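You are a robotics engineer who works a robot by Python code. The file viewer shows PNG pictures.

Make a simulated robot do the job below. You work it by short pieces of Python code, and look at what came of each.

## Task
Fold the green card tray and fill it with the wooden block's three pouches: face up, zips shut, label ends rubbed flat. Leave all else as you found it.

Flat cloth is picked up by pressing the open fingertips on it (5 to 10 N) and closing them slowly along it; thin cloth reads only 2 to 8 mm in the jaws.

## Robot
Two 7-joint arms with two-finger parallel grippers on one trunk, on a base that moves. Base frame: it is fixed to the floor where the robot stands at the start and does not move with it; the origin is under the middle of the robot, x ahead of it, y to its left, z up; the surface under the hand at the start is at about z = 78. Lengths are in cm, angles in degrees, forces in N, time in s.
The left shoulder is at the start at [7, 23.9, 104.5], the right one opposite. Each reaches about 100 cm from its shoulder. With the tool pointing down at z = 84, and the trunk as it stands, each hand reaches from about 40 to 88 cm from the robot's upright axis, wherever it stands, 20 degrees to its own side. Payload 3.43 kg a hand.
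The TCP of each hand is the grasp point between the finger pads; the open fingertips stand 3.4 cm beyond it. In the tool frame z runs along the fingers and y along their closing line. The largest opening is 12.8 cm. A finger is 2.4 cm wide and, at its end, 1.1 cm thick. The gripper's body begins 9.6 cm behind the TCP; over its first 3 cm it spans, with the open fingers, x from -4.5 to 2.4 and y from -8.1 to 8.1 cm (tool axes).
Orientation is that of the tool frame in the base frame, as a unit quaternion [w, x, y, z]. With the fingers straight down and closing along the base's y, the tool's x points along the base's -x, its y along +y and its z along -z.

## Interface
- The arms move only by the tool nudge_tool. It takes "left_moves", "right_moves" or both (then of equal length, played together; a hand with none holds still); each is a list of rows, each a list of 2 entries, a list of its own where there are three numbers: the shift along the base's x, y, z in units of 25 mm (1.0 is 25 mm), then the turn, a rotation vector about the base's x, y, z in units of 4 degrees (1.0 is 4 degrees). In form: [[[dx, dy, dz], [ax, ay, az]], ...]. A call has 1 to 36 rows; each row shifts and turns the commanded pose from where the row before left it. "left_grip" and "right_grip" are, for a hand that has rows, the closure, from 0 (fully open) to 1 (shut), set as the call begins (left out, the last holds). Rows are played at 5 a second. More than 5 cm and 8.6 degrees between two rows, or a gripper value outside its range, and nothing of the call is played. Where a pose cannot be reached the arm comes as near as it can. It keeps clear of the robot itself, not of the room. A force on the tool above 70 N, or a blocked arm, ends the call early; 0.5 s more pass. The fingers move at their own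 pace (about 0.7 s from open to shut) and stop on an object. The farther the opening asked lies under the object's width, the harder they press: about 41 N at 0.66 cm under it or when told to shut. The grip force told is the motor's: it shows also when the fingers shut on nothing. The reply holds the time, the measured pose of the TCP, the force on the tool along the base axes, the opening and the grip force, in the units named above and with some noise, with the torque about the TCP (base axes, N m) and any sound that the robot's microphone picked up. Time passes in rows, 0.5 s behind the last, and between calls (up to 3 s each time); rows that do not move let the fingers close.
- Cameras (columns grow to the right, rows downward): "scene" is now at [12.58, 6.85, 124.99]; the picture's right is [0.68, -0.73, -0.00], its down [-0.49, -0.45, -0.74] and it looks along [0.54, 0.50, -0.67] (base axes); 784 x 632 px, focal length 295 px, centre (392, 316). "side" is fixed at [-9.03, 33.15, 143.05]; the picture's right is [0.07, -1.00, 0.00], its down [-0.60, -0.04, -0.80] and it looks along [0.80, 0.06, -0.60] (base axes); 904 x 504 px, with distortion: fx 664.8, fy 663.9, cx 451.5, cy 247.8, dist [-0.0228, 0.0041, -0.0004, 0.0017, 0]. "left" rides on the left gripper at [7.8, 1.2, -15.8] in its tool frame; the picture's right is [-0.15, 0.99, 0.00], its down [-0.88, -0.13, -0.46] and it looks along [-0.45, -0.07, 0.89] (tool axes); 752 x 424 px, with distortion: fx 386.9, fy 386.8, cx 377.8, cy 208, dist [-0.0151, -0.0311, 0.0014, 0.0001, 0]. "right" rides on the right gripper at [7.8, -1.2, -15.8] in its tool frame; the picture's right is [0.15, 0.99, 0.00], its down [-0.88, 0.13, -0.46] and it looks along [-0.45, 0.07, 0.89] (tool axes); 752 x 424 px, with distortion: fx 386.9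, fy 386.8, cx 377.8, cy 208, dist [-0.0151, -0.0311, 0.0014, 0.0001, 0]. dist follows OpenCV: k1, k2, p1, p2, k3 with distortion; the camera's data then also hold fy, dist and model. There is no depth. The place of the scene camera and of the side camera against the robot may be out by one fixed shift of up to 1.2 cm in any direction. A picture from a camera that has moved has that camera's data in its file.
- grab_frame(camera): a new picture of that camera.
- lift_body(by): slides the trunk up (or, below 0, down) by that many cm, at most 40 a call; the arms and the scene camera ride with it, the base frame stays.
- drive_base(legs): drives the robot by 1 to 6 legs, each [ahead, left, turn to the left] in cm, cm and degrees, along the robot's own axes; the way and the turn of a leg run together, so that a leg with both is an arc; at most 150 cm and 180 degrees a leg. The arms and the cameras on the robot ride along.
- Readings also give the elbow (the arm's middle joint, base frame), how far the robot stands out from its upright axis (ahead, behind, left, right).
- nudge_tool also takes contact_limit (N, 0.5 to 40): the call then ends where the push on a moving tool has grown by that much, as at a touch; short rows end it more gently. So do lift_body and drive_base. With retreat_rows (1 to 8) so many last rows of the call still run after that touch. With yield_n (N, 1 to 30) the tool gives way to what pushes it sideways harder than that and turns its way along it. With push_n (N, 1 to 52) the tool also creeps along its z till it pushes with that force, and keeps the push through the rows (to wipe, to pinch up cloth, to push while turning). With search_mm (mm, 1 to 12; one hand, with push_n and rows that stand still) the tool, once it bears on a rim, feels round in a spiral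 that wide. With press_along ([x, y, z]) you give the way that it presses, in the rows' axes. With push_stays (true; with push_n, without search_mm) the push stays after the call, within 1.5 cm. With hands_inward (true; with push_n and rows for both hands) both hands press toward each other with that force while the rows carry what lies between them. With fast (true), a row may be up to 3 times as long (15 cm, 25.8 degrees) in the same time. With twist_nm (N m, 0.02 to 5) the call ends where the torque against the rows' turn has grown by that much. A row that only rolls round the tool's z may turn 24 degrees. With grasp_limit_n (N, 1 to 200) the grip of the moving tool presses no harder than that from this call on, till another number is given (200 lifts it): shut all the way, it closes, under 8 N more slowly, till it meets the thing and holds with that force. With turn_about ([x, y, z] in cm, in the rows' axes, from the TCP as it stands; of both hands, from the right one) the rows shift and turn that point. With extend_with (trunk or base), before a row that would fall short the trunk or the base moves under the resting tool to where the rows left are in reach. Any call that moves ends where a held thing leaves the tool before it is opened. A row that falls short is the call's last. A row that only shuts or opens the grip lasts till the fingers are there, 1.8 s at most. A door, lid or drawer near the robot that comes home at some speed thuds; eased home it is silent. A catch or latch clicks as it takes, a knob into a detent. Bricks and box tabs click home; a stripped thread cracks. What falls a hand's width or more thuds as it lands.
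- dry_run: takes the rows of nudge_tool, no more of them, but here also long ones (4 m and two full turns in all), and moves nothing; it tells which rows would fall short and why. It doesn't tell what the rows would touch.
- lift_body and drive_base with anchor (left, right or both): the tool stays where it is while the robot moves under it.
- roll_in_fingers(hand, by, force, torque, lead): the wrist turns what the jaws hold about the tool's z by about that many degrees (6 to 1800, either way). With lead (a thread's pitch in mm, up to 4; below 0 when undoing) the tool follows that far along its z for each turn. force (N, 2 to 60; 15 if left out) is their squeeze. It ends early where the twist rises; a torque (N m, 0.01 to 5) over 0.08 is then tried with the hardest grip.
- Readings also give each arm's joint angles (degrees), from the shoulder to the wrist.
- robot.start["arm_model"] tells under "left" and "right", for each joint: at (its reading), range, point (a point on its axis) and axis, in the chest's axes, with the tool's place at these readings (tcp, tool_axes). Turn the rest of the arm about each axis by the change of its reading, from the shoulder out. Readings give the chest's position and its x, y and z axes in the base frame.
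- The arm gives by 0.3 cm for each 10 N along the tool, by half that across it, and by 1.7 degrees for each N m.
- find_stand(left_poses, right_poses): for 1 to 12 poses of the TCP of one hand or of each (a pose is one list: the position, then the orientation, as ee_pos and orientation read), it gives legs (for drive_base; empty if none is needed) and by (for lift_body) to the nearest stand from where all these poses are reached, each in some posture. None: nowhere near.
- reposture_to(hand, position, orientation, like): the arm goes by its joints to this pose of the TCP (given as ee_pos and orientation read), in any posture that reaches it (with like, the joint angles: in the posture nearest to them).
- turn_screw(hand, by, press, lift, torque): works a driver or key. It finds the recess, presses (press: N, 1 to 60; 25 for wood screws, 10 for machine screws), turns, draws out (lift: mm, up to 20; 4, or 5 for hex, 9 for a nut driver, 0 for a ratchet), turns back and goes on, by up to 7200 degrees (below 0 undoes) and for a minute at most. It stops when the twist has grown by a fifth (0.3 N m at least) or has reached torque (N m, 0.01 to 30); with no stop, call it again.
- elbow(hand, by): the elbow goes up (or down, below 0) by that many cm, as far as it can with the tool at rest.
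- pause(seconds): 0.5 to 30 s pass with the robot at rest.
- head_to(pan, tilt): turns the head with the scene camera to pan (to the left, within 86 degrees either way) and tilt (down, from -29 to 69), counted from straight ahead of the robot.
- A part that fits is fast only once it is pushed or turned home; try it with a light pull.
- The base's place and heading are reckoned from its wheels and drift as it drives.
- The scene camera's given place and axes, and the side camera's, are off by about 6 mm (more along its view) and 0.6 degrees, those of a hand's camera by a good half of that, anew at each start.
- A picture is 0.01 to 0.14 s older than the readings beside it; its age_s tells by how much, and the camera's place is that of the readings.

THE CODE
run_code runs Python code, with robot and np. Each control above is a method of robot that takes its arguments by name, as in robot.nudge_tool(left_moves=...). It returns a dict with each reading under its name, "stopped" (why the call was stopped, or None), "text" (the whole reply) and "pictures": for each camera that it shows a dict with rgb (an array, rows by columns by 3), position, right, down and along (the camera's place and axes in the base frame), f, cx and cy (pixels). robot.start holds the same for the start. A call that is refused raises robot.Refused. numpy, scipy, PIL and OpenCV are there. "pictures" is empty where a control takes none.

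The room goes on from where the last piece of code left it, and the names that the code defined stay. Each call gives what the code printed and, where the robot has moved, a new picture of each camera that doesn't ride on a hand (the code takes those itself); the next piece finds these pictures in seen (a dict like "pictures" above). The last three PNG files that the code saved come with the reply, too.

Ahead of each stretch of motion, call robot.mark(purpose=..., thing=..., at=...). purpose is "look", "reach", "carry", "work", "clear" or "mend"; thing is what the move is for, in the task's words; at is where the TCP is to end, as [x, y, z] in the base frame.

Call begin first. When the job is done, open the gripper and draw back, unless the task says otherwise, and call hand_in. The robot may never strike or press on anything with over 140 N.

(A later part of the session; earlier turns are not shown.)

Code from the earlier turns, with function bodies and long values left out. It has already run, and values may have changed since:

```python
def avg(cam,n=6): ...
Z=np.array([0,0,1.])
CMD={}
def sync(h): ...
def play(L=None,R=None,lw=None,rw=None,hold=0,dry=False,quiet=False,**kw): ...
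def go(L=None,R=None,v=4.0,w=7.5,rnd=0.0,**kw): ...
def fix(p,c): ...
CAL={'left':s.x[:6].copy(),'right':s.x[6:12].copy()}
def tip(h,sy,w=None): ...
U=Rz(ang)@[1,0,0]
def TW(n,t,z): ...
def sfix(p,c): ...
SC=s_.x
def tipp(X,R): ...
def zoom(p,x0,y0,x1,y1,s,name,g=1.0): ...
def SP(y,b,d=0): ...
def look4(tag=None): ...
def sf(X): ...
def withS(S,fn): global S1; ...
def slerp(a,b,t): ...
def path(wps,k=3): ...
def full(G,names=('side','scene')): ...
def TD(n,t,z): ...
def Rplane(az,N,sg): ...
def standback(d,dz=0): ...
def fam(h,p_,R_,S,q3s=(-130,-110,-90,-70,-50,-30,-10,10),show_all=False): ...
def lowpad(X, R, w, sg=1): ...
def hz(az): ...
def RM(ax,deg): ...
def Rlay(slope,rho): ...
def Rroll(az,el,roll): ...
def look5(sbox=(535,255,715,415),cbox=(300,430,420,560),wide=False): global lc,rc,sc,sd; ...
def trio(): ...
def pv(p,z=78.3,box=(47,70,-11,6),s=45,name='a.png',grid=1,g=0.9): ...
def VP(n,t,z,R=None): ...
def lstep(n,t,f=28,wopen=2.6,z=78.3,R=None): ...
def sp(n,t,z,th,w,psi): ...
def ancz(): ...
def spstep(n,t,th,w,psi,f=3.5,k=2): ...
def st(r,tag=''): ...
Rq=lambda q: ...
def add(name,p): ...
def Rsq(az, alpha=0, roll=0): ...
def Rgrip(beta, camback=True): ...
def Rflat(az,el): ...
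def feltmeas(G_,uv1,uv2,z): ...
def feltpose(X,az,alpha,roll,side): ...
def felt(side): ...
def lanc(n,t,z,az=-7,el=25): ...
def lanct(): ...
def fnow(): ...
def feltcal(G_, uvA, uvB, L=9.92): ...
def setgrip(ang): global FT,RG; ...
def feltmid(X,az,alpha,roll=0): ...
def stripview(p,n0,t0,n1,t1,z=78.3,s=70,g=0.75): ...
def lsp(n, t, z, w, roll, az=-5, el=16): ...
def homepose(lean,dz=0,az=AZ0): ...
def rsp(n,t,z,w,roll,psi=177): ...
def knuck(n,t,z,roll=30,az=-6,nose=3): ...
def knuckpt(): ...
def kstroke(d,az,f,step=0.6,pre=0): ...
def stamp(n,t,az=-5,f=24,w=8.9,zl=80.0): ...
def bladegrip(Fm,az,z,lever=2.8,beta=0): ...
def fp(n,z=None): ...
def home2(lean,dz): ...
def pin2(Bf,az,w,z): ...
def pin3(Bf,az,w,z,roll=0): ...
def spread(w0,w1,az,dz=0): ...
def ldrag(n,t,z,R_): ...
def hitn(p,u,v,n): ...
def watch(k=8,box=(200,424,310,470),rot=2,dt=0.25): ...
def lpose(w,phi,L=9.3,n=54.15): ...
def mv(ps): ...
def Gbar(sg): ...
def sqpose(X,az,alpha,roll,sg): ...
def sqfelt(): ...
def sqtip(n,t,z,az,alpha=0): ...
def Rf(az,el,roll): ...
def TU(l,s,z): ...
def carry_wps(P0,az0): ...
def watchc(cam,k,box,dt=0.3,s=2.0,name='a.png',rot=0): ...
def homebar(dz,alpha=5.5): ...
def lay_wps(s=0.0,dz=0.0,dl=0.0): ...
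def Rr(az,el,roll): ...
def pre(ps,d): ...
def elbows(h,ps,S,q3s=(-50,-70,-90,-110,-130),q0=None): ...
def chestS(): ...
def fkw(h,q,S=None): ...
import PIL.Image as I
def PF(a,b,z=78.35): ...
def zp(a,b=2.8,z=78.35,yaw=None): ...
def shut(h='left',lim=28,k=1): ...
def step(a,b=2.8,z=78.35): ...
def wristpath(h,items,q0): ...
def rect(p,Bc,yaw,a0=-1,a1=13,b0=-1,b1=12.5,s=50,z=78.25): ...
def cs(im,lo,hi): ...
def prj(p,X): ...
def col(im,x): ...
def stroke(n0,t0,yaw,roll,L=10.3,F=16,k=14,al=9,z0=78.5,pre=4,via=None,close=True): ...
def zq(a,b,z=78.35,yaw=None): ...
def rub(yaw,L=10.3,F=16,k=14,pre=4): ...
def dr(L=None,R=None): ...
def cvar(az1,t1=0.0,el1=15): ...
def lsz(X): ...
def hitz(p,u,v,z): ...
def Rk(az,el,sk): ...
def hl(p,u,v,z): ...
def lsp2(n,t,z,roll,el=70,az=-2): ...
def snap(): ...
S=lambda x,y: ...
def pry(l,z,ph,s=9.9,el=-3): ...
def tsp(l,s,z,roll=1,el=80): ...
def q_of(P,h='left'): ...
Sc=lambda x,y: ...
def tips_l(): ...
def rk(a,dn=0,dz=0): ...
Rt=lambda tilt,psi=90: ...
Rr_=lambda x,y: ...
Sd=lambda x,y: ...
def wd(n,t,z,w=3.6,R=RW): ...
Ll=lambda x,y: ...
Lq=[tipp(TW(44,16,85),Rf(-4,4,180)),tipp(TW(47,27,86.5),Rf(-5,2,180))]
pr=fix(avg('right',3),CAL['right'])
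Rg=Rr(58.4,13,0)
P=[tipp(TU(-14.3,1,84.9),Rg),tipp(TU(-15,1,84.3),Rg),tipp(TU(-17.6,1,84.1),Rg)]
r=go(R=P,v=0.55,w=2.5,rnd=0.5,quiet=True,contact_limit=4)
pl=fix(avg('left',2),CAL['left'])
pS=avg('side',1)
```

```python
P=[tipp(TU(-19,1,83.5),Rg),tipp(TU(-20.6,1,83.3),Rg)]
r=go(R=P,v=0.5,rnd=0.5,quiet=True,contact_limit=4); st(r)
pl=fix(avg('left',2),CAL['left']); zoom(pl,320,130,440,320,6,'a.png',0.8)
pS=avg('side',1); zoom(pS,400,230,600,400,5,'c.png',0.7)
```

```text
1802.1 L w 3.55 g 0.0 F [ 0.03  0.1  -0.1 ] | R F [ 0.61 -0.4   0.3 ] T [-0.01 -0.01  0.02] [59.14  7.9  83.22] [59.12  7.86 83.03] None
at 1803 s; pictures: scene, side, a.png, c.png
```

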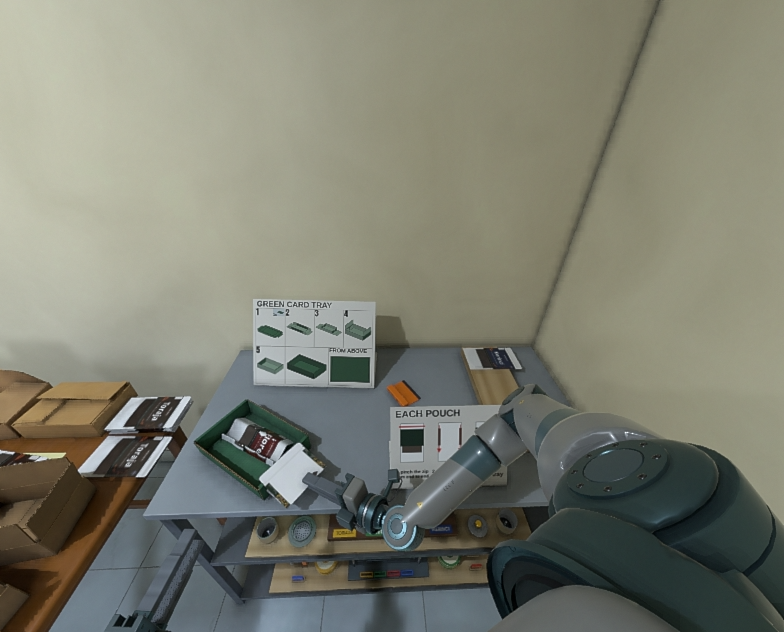

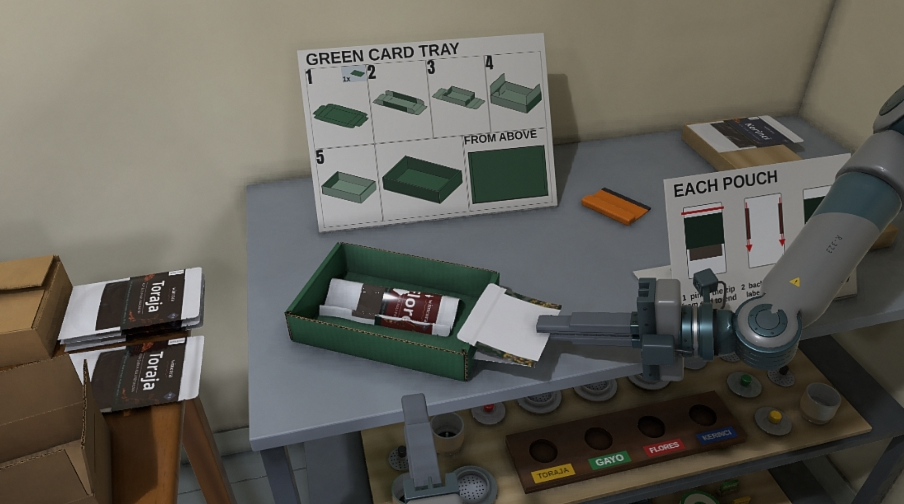

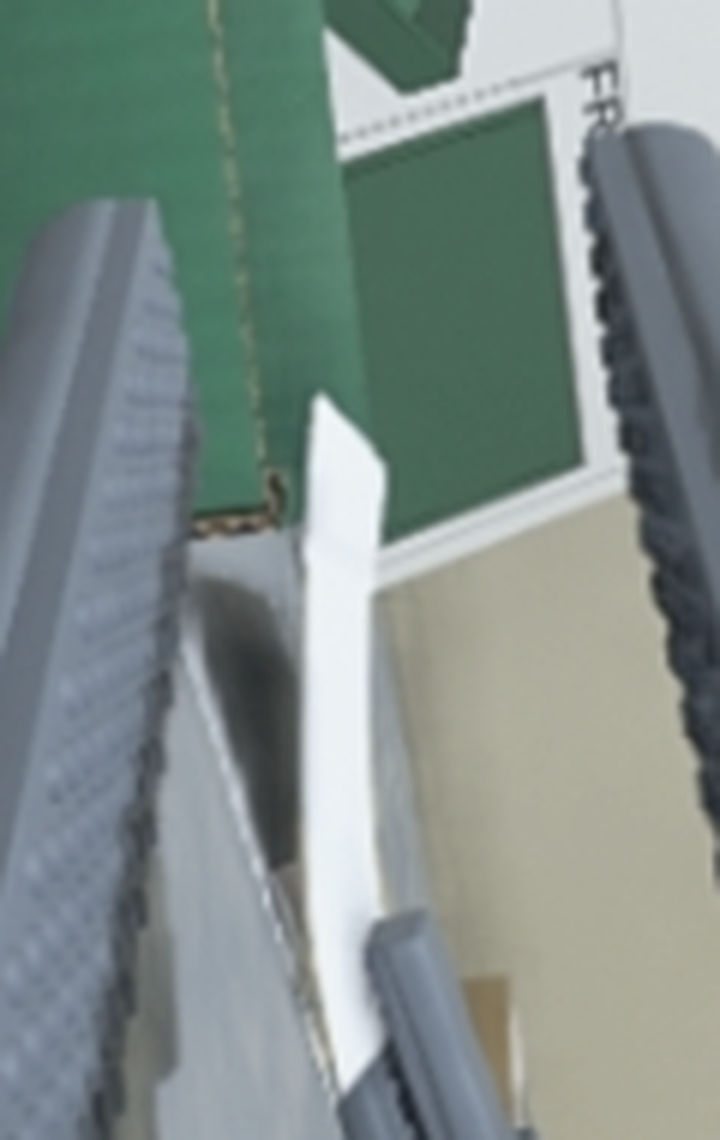

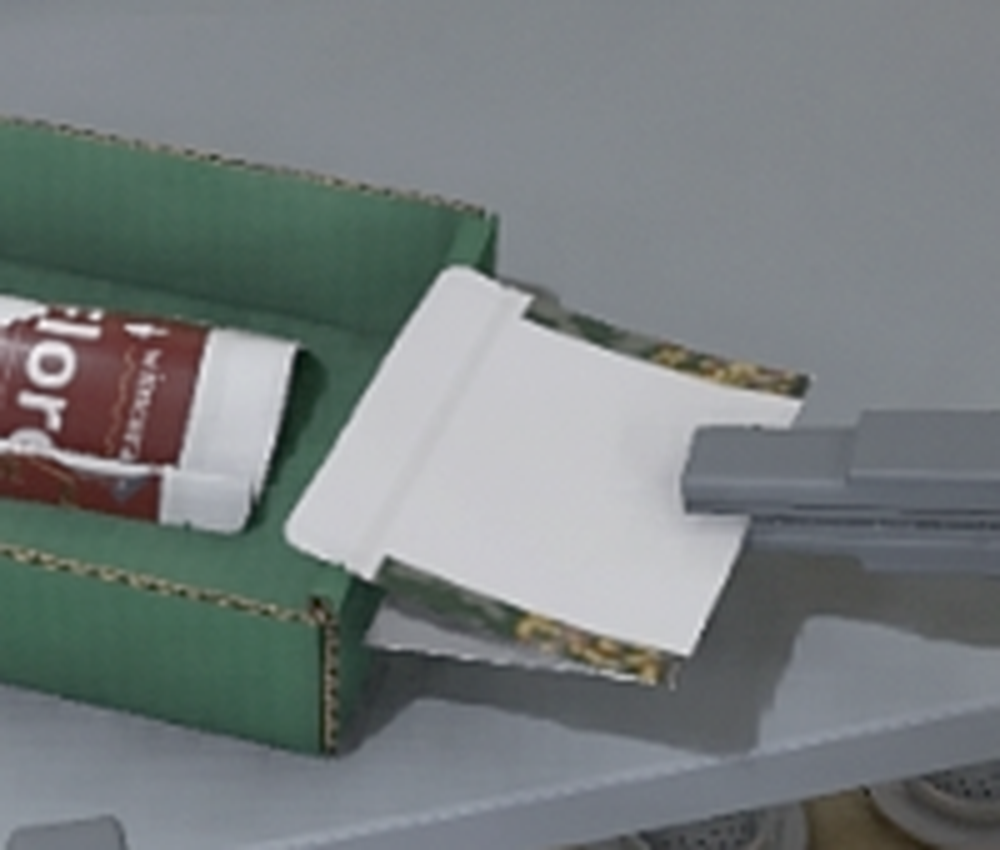

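```python
for az,H,elr,ell in [(80,(59,-6,105),-12,-12),(90,(58,-6,110),-12,-12),(100,(58,-6,110),-5,-20),(72,(59,-6,102),-12,-12)]:
    Rr1=Rr(az,elr,180); Pz=TW(*H)+hz(az)*6.7+np.array([0,0,-0.3])
    print('az',az)
    q_of([tipp(TW(56,2,93),Rr(63,5,40)),tipp(TW(58,-4,100),Rr(70,-5,120)),tipp(TW(*H),Rr1)],'right')
    q_of([tipp(TW(52,25,97),Rf(-35,0,180)),tipp(Pz+hz(az)*8,Rf(az-180,ell,180)),tipp(Pz,Rf(az-180,ell,180))],'left')
print(robot.start['arm_model']['left']['range'])
```

```text
az 80
p0       [  38.   57. -106.  123.  -73.  -60.  -13.] e 0.00 mg 20 elbow [ 58. -47. 113.] wrist [ 44. -22.  95.]
p1       [  40.   69. -107.  123.  -96.  -56.  -71.] e 0.00 mg 20 elbow [ 57. -54. 119.] wrist [ 49. -29.  98.]
p2       [  43.   75. -103.  119. -115.  -55. -108.] e 0.00 mg 24 elbow [ 56. -56. 123.] wrist [ 54. -32.  99.]
p0       [  71.   42. -125.   95. -118.  -44.   92.] e 0.00 mg 21 elbow [  9.  51. 121.] wrist [30. 40. 97.]
p1       [  66.  -10. -130.   11. -149. -114.  153.] e 2.39 mg 0 elbow [ 35.  24. 115.] wrist [ 64.  34. 100.]
p2       [  67.  -12. -130.   21. -150. -106.  149.] e 0.08 mg 8 elbow [ 36.  23. 116.] wrist [65. 27. 99.]
az 90
p0       [  38.   57. -106.  123.  -73.  -60.  -13.] e 0.00 mg 20 elbow [ 58. -47. 113.] wrist [ 44. -22.  95.]
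p1       [  40.   69. -107.  123.  -96.  -56.  -71.] e 0.00 mg 20 elbow [ 57. -54. 119.] wrist [ 49. -29.  98.]
p2       [  50.   80. -102.  121. -128.  -49.  -91.] e 0.00 mg 22 elbow [ 56. -58. 126.] wrist [ 58. -32. 104.]
p0       [  71.   42. -125.   95. -118.  -44.   92.] e 0.00 mg 21 elbow [  9.  51. 121.] wrist [30. 40. 97.]
p1       [  80.    7. -130.   56. -147.  -89.  140.] e 0.00 mg 16 elbow [ 31.  37. 125.] wrist [ 58.  35. 104.]
p2       [  80.    4. -128.   64. -145.  -79.  136.] e 0.00 mg 18 elbow [ 33.  35. 125.] wrist [ 58.  27. 104.]
az 100
p0       [  38.   57. -106.  123.  -73.  -60.  -13.] e 0.00 mg 20 elbow [ 58. -47. 113.] wrist [ 44. -22.  95.]
p1       [  40.   69. -107.  123.  -96.  -56.  -71.] e 0.00 mg 20 elbow [ 57. -54. 119.] wrist [ 49. -29.  98.]
p2       [  69.   81. -115.  118. -144.  -45.  -70.] e 0.00 mg 19 elbow [ 56. -58. 129.] wrist [ 63. -32. 108.]
p0       [  71.   42. -125.   95. -118.  -44.   92.] e 0.00 mg 21 elbow [  9.  51. 121.] wrist [30. 40. 97.]
p1       [  77.   15. -126.   71. -141.  -79.  129.] e 0.00 mg 20 elbow [ 27.  41. 123.] wrist [ 51.  33. 100.]
p2       [  76.   10. -124.   74. -139.  -72.  125.] e 0.00 mg 22 elbow [ 29.  38. 122.] wrist [ 52.  26. 100.]
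az 72
p0       [  38.   57. -106.  123.  -73.  -60.  -13.] e 0.00 mg 20 elbow [ 58. -47. 113.] wrist [ 44. -22.  95.]
p1       [  40.   69. -107.  123.  -96.  -56.  -71.] e 0.00 mg 20 elbow [ 57. -54. 119.] wrist [ 49. -29.  98.]
p2       [  38.   71. -104.  119. -107.  -61. -121.] e 0.00 mg 24 elbow [ 56. -55. 120.] wrist [ 51. -31.  96.]
p0       [  71.   42. -125.   95. -118.  -44.   92.] e 0.00 mg 21 elbow [  9.  51. 121.] wrist [30. 40. 97.]
p1       [  66.  -11. -129.   11. -154. -114.  153.] e 7.17 mg 0 elbow [ 35.  23. 115.] wrist [ 64.  32. 100.]
p2       [  64.  -17. -133.   10. -152. -113.  152.] e 3.95 mg 1 elbow [ 36.  19. 114.] wrist [65. 25. 98.]
[[-66.0, 170.0], [-23.0, 147.0], [-147.0, 147.0], [2.0, 144.0], [-164.0, 164.0], [-115.0, 115.0], [-172.0, 172.0]]
at 1803 s; pictures: none, as the robot has not moved
```

```python
HH=TW(58,-7,110); RHo=Rr(102,-6,180)
Rp_=[tipp(TU(-21.5,1,86),Rr(58.4,11,0)),tipp(TW(56,2,94),Rr(63,5,35)),tipp(TW(56.5,-3,104),Rr(80,0,110)),tipp(HH,RHo)]
Lp=[tipp(TW(49,28,90),Rf(-5,10,180)),tipp(TW(57,28,94),Rf(-10,38,190)),tsp(0,0,91,0,66),tsp(2,-0.6,83,0,70)]
print(dr(L=Lp,R=Rp_))
robot.mark(purpose='mend',thing='Flores pouch',at=list(Lp[-1][0]))
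r=go(L=Lp,R=Rp_,v=2.0,w=6.5,rnd=2.5,quiet=True); st(r); tips_l()
pr,pl,pC,pS=snap()
I.fromarray(pl['rgb']).save('a.png'); zoom(pr,280,0,520,260,4,'b.png',0.7); zoom(pC,290,360,440,480,7,'c.png',0.7)
```

```text
every row is in reach
 1814.5 L w 3.55 g 0.0 F [-0.61  0.4  -1.  ] | R F [-0.86  0.91 -0.7 ] T [ 0.01 -0.01 -0.01] [ 58.1   -7.15 109.85] [ 58.11  -7.17 110.04] None
  tips R,L [ 2.13 -2.38 82.89] [ 2.12  1.17 82.91] F [ 0.   0.7 -1. ] Tl -0.01 None
at 1816 s; pictures: scene, side, a.png, b.png, c.png
```

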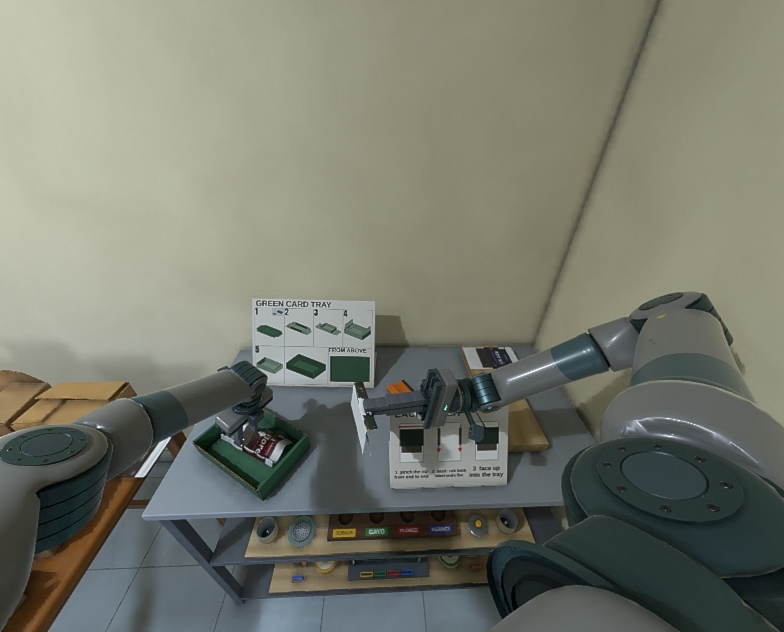

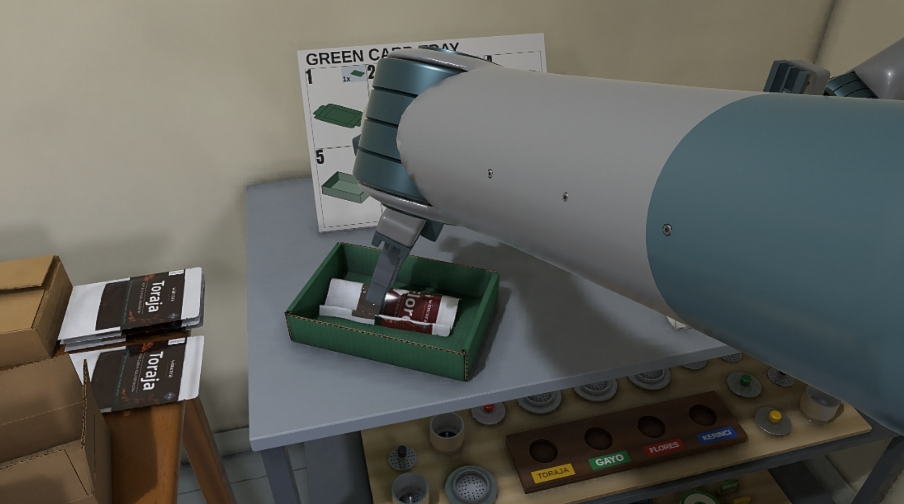

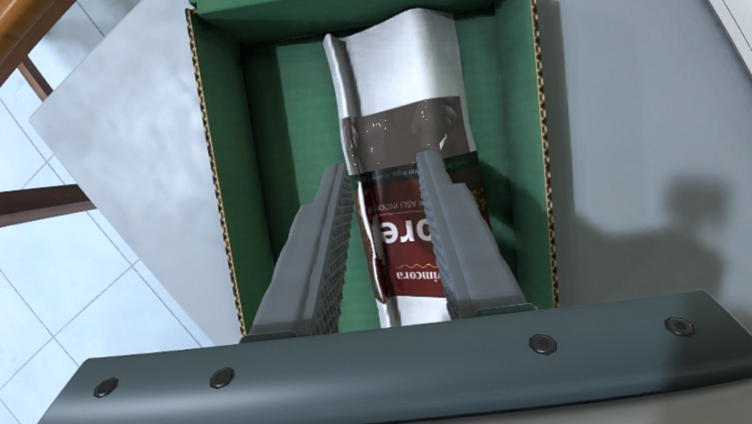

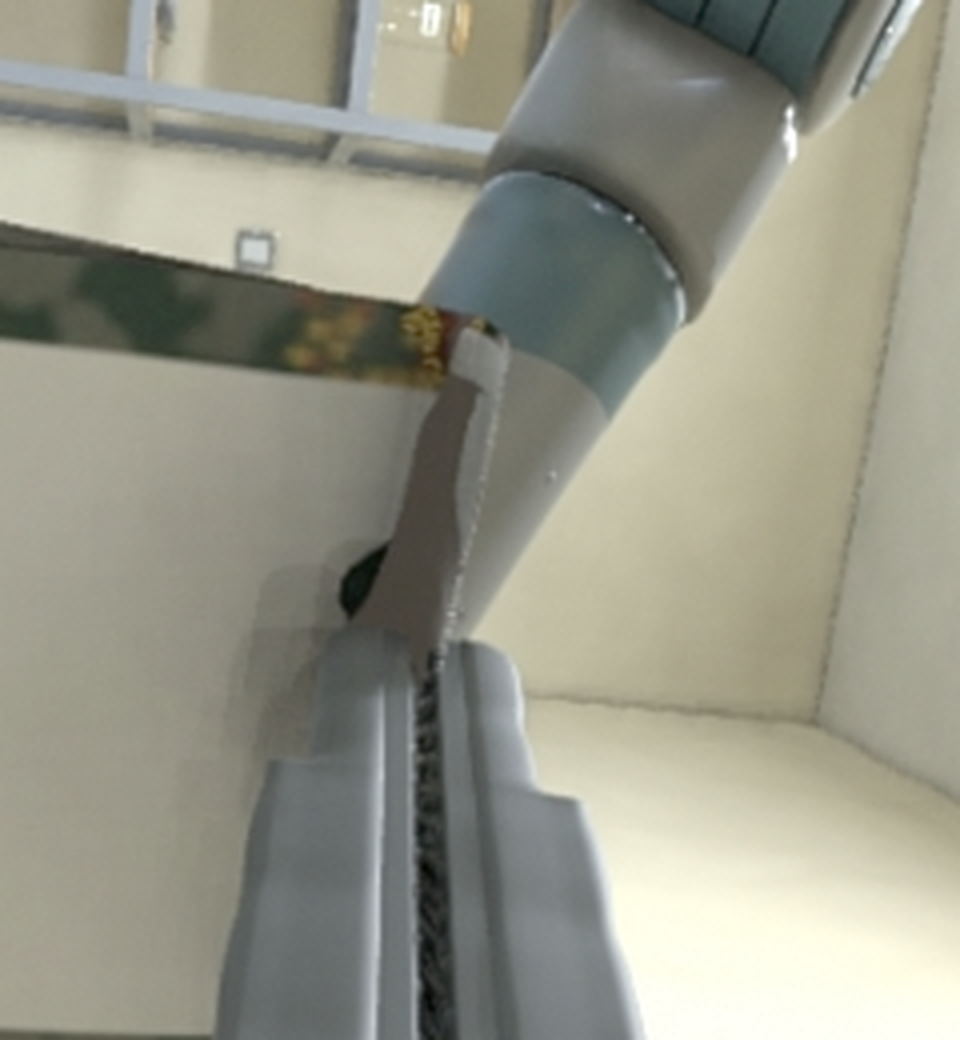

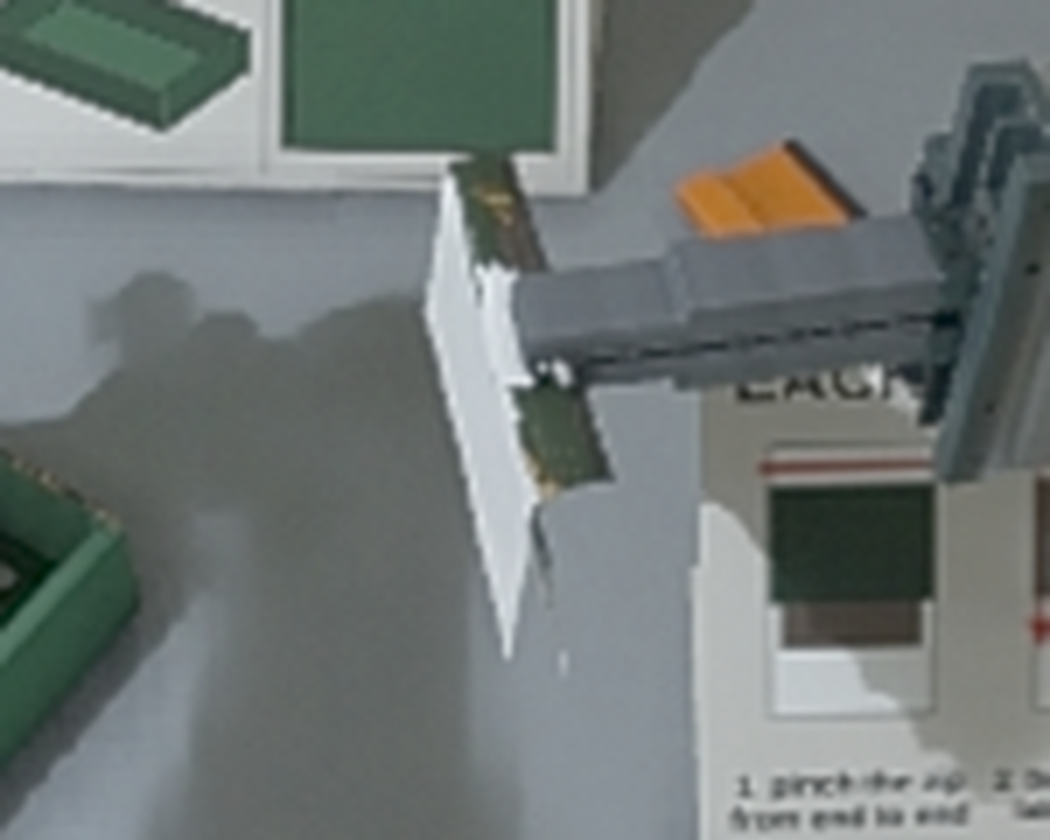

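```python
pl=fix(avg('left',3),CAL['left']); zoom(pl,290,0,530,340,3,'a.png',0.7)
Ll=lambda x,y:(290+x/3,y/3)
pC=sfix(avg('scene',5),SC); zoom(pC,200,415,300,490,10,'c.png',0.7)
```

```text
at 1822 s; pictures: a.png, c.png
```

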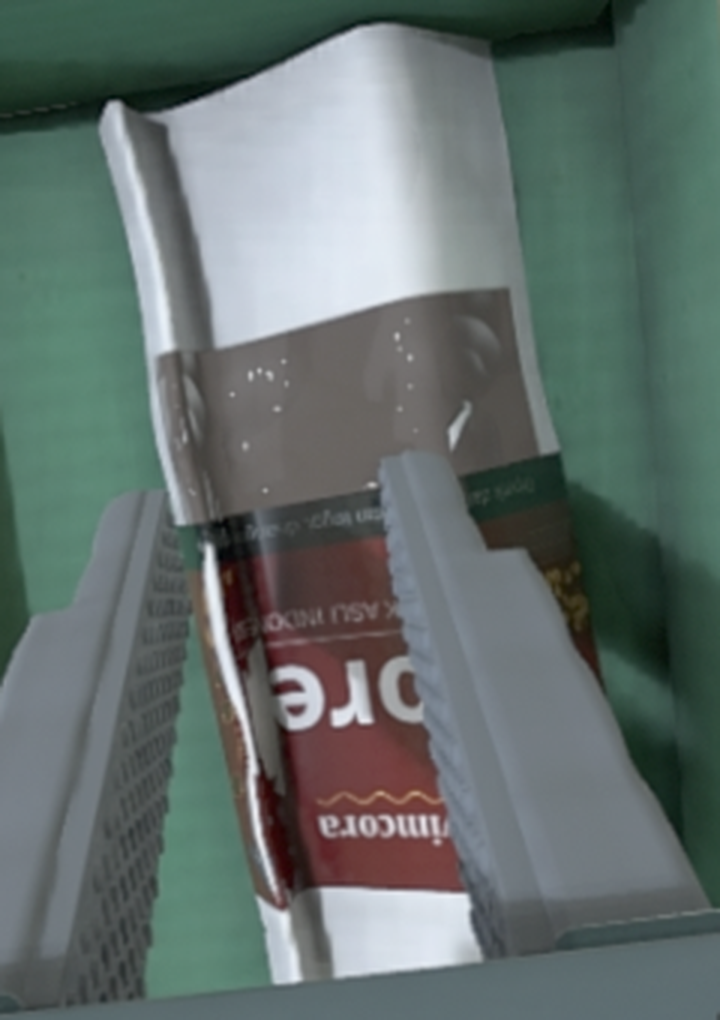

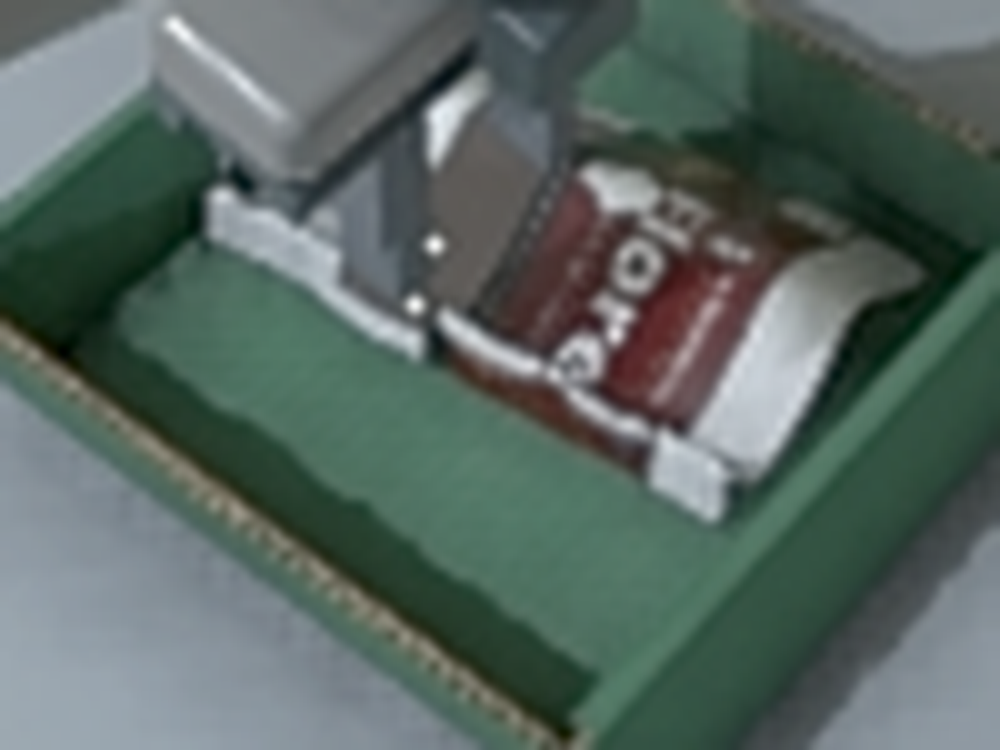

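```python
for nm,px,z in [('foot edge',(100,125),78.4),('foot ridge',(115,102),79.9),('foot valley',(168,120),78.4),('foot right',(490,42),78.4),('mid edge',(175,525),78.4),('mid ridge',(205,520),79.9),('mid valley',(250,515),78.4),('mid arch',(440,480),80.6),('mid right',(560,452),78.4),('near edge',(255,895),78.4),('near ridge',(283,905),79.9),('near valley',(325,890),78.4),('right wall foot',(665,560),78.3),('right wall foot',(612,40),78.3)]:
    print(nm,np.round(hl(pl,*Ll(*px),z),2))
```

```text
foot edge [10.89  2.41 78.4 ]
foot ridge [10.81  1.83 79.9 ]
foot valley [10.77  0.99 78.4 ]
foot right [11.29 -5.71 78.4 ]
mid edge [ 2.48  2.07 78.4 ]
mid ridge [ 2.54  1.25 79.9 ]
mid valley [ 2.47  0.44 78.4 ]
mid arch [ 2.71 -3.44 80.6 ]
mid right [ 2.9  -6.19 78.4 ]
near edge [-5.92  1.51 78.4 ]
near ridge [-5.66  0.79 79.9 ]
near valley [-5.99 -0.06 78.4 ]
right wall foot [ 0.34 -8.16 78.3 ]
right wall foot [11.   -8.16 78.3 ]
at 1822 s; pictures: none, as the robot has not moved
```

```python
def tl2(sl,w,zl,roll,l=2.2): # inner face of the left finger at s=sl, its tip reading zl
    return tsp(l,sl-w/2,zl-w/2*np.sin(np.radians(roll)),roll,70)
robot.mark(purpose='mend',thing='Flores pouch',at=list(tl2(0.6,2.9,78.8,0)[0]))
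r=go(L=[tl2(0.85,1.7,81.2,6),tl2(0.85,1.7,80.3,6)],v=0.7,w=3,lw=1.7,quiet=True); tips_l()
ims=[robot.grab_frame(camera='left')['pictures']['left']['rgb'][0:340,220:560]]
r=play(L=[tl2(0.6,2.3,80.1,6),tl2(0.47,2.3,79.95,6)],lw=2.3,quiet=True); tips_l()
ims.append(robot.grab_frame(camera='left')['pictures']['left']['rgb'][0:340,220:560])
I.fromarray(np.hstack(ims)).resize((1360,680),I.LANCZOS).save('a.png')
pC=sfix(avg('scene',2),SC); zoom(pC,200,415,300,490,10,'c.png',0.7)
```

```text
tips R,L [ 2.32 -0.83 80.08] [ 2.32  0.81 80.26] F [ 0.4  0.1 -0.1] Tl 0.07 None
  tips R,L [ 2.21 -1.67 79.71] [ 2.2   0.67 79.96] F [-0.7 -0.2  0.4] Tl 0.02 None
at 1827 s; pictures: scene, side, a.png, c.png
```

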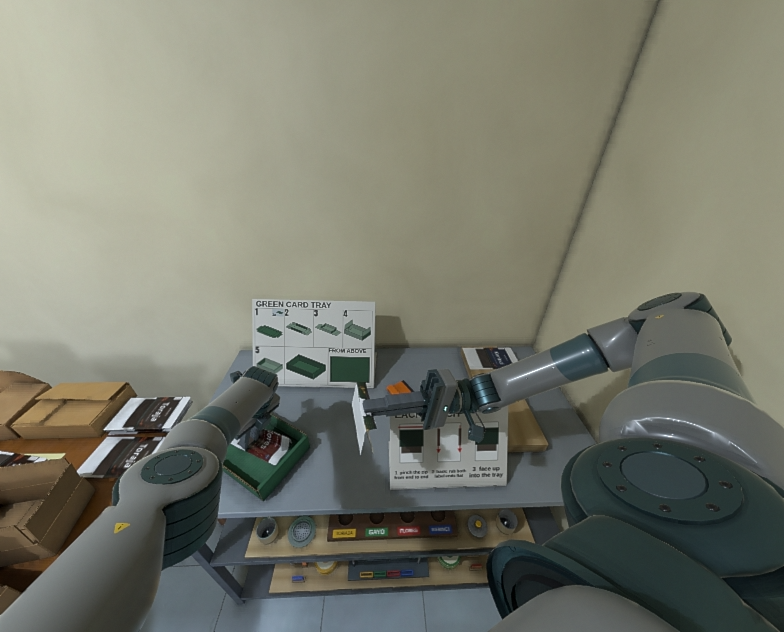

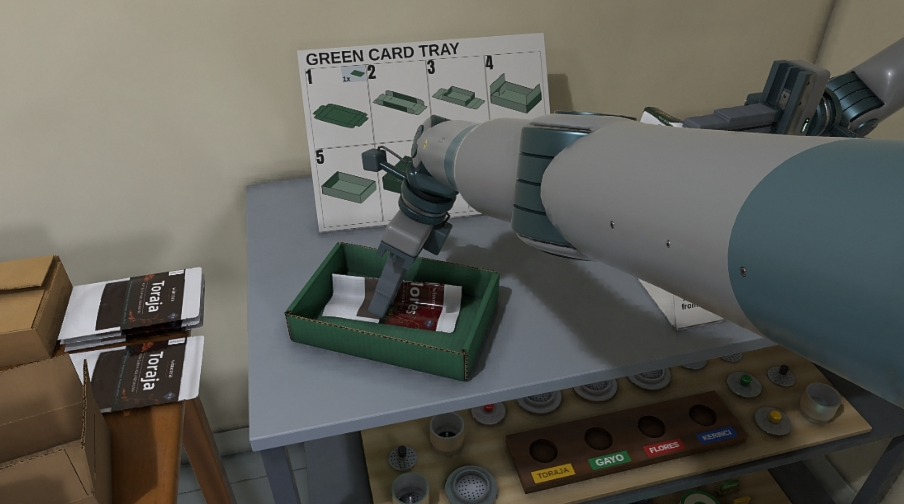

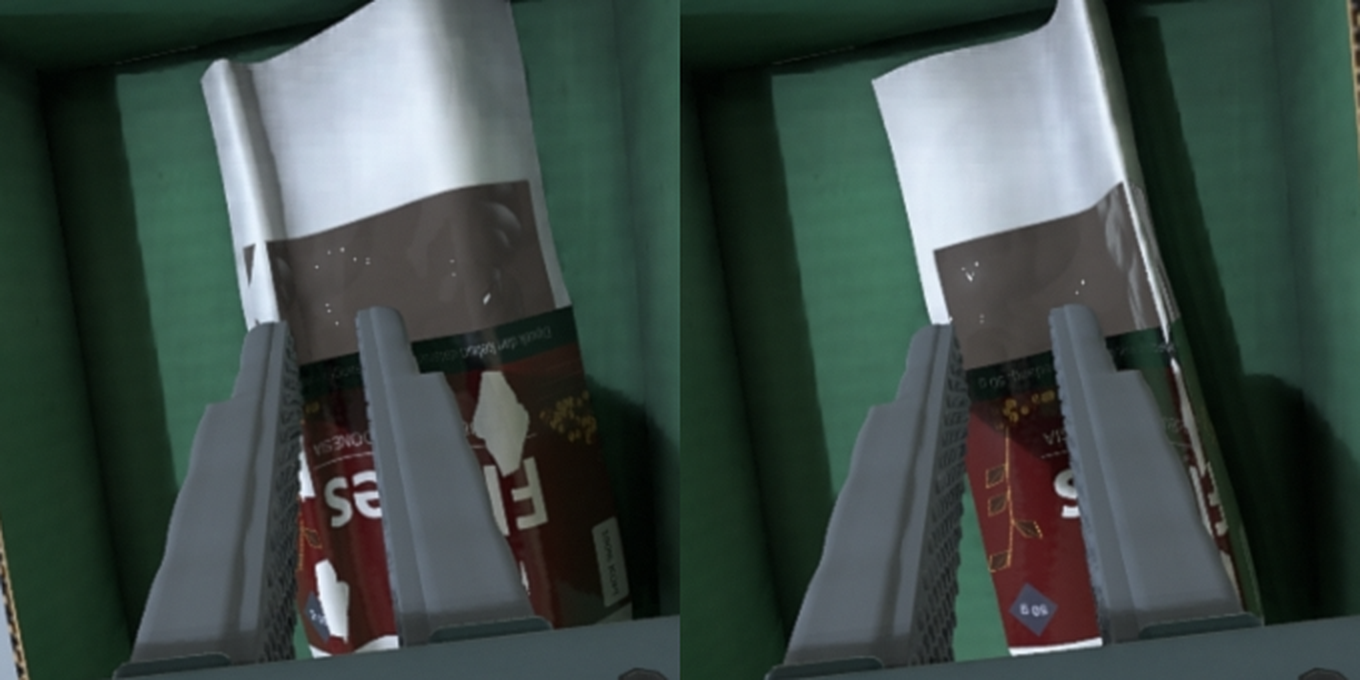

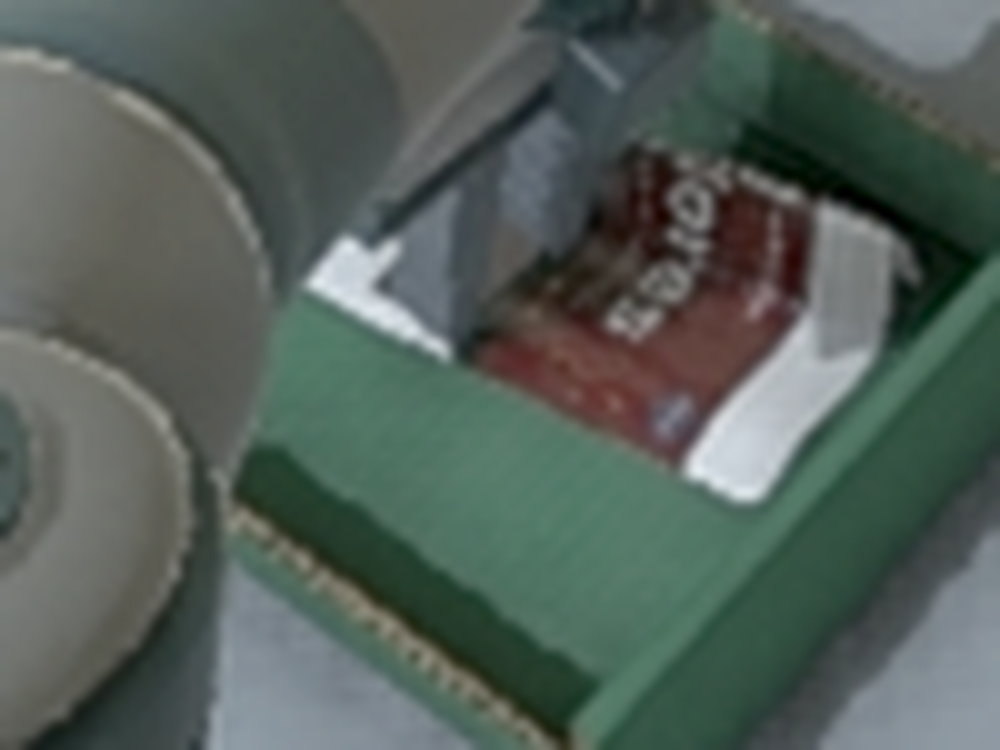

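```python
r=go(L=[tl2(0.4,2.3,78.55,2)],v=0.25,w=1.5,quiet=True,contact_limit=2.5); tips_l()
sync('left'); z0=lsz(tip('left',0))[2]
p,R=CMD['left']
P=[(p-U*2.0-Z*0.03,R),(p-U*3.8-Z*0.03,R)]
ims=[]
for q in P:
    r=go(L=[q],v=0.4,quiet=True); tips_l()
    ims.append(robot.grab_frame(camera='left')['pictures']['left']['rgb'][0:340,240:580])
I.fromarray(np.hstack(ims)).resize((1360,680),I.LANCZOS).save('a.png')
pC=sfix(avg('scene',2),SC); zoom(pC,200,415,300,490,10,'c.png',0.7)
```

```text
tips R,L [ 2.39 -1.94 78.86] [ 2.39  0.42 79.  ] F [0.5 0.5 1.6] Tl -0.04 stopped in row 6 (left hand): the force on the tool changed by as much as was asked; the commanded pose now lies on the row's line, as far along as the tool got
  tips R,L [ 2.32  0.1  78.9 ] [ 2.31  2.46 79.04] F [-0.4  0.3  0.5] Tl -0.05 None
  tips R,L [ 2.2   1.93 79.07] [ 2.19  4.29 79.21] F [ 0.3 -0.2  0.2] Tl -0.02 None
at 1837 s; pictures: scene, side, a.png, c.png
```

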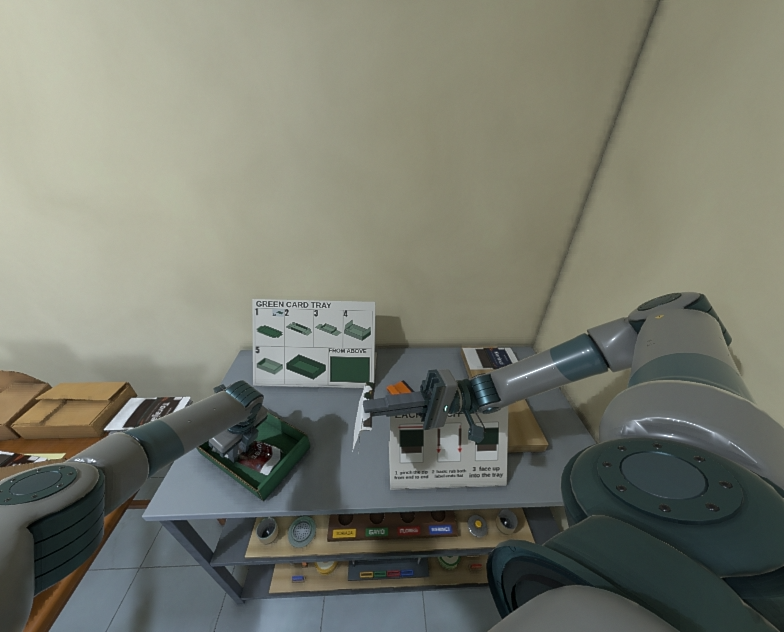

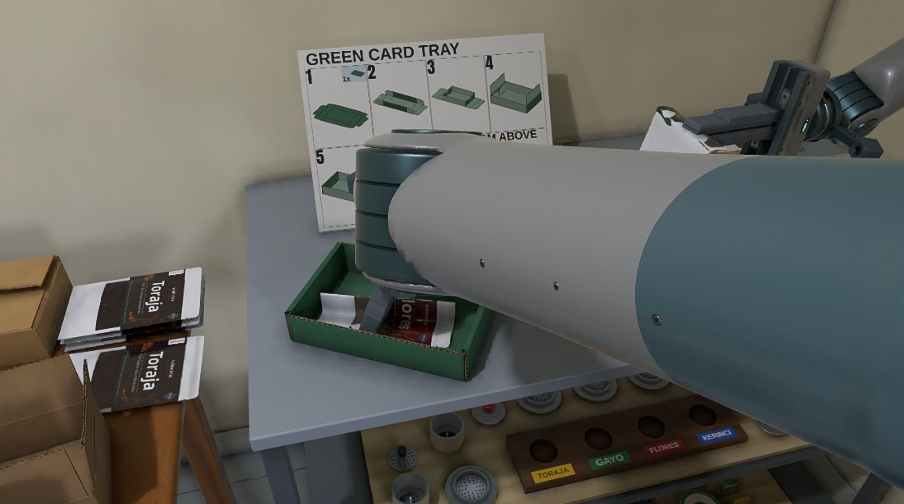

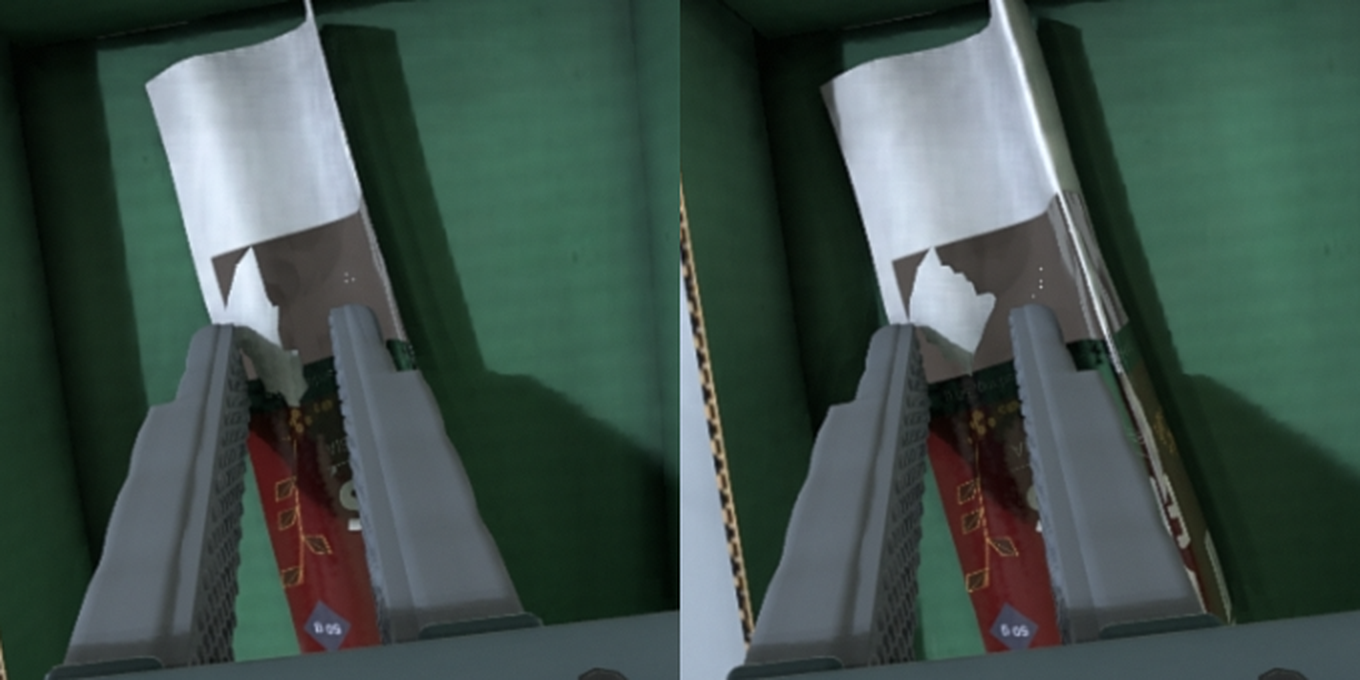

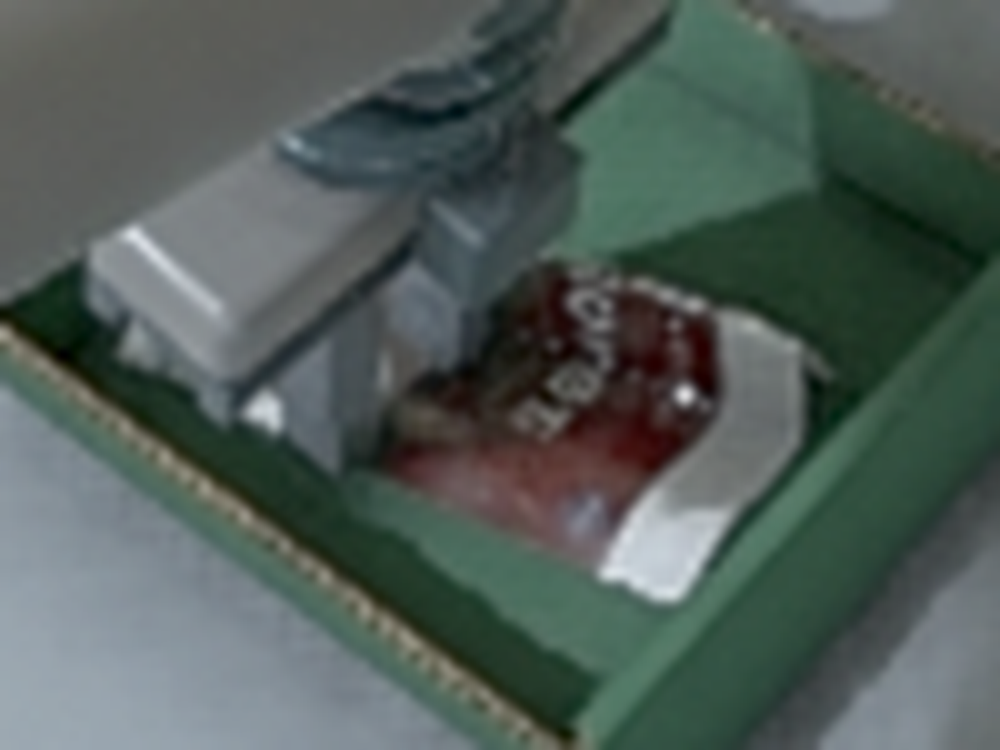

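```python
P=[tsp(2.2,3.2,80.5,1,70),tsp(2.2,2.6,82.8,0,70),tsp(2.2,0.4,83.0,0,70)]
r=go(L=P,v=0.8,rnd=0.6,quiet=True); tips_l()
pl=fix(avg('left',3),CAL['left']); zoom(pl,270,0,510,340,3,'a.png',0.7)
pC=sfix(avg('scene',5),SC); zoom(pC,200,415,300,490,10,'c.png',0.7)
pS=avg('side',3); zoom(pS,300,270,480,360,6,'b.png',0.7)
```

```text
tips R,L [ 1.79 -0.76 83.1 ] [ 1.8   1.6  83.09] F [ 0.   0.8 -0.5] Tl -0.01 None
at 1847 s; pictures: scene, side, a.png, c.png, b.png
```

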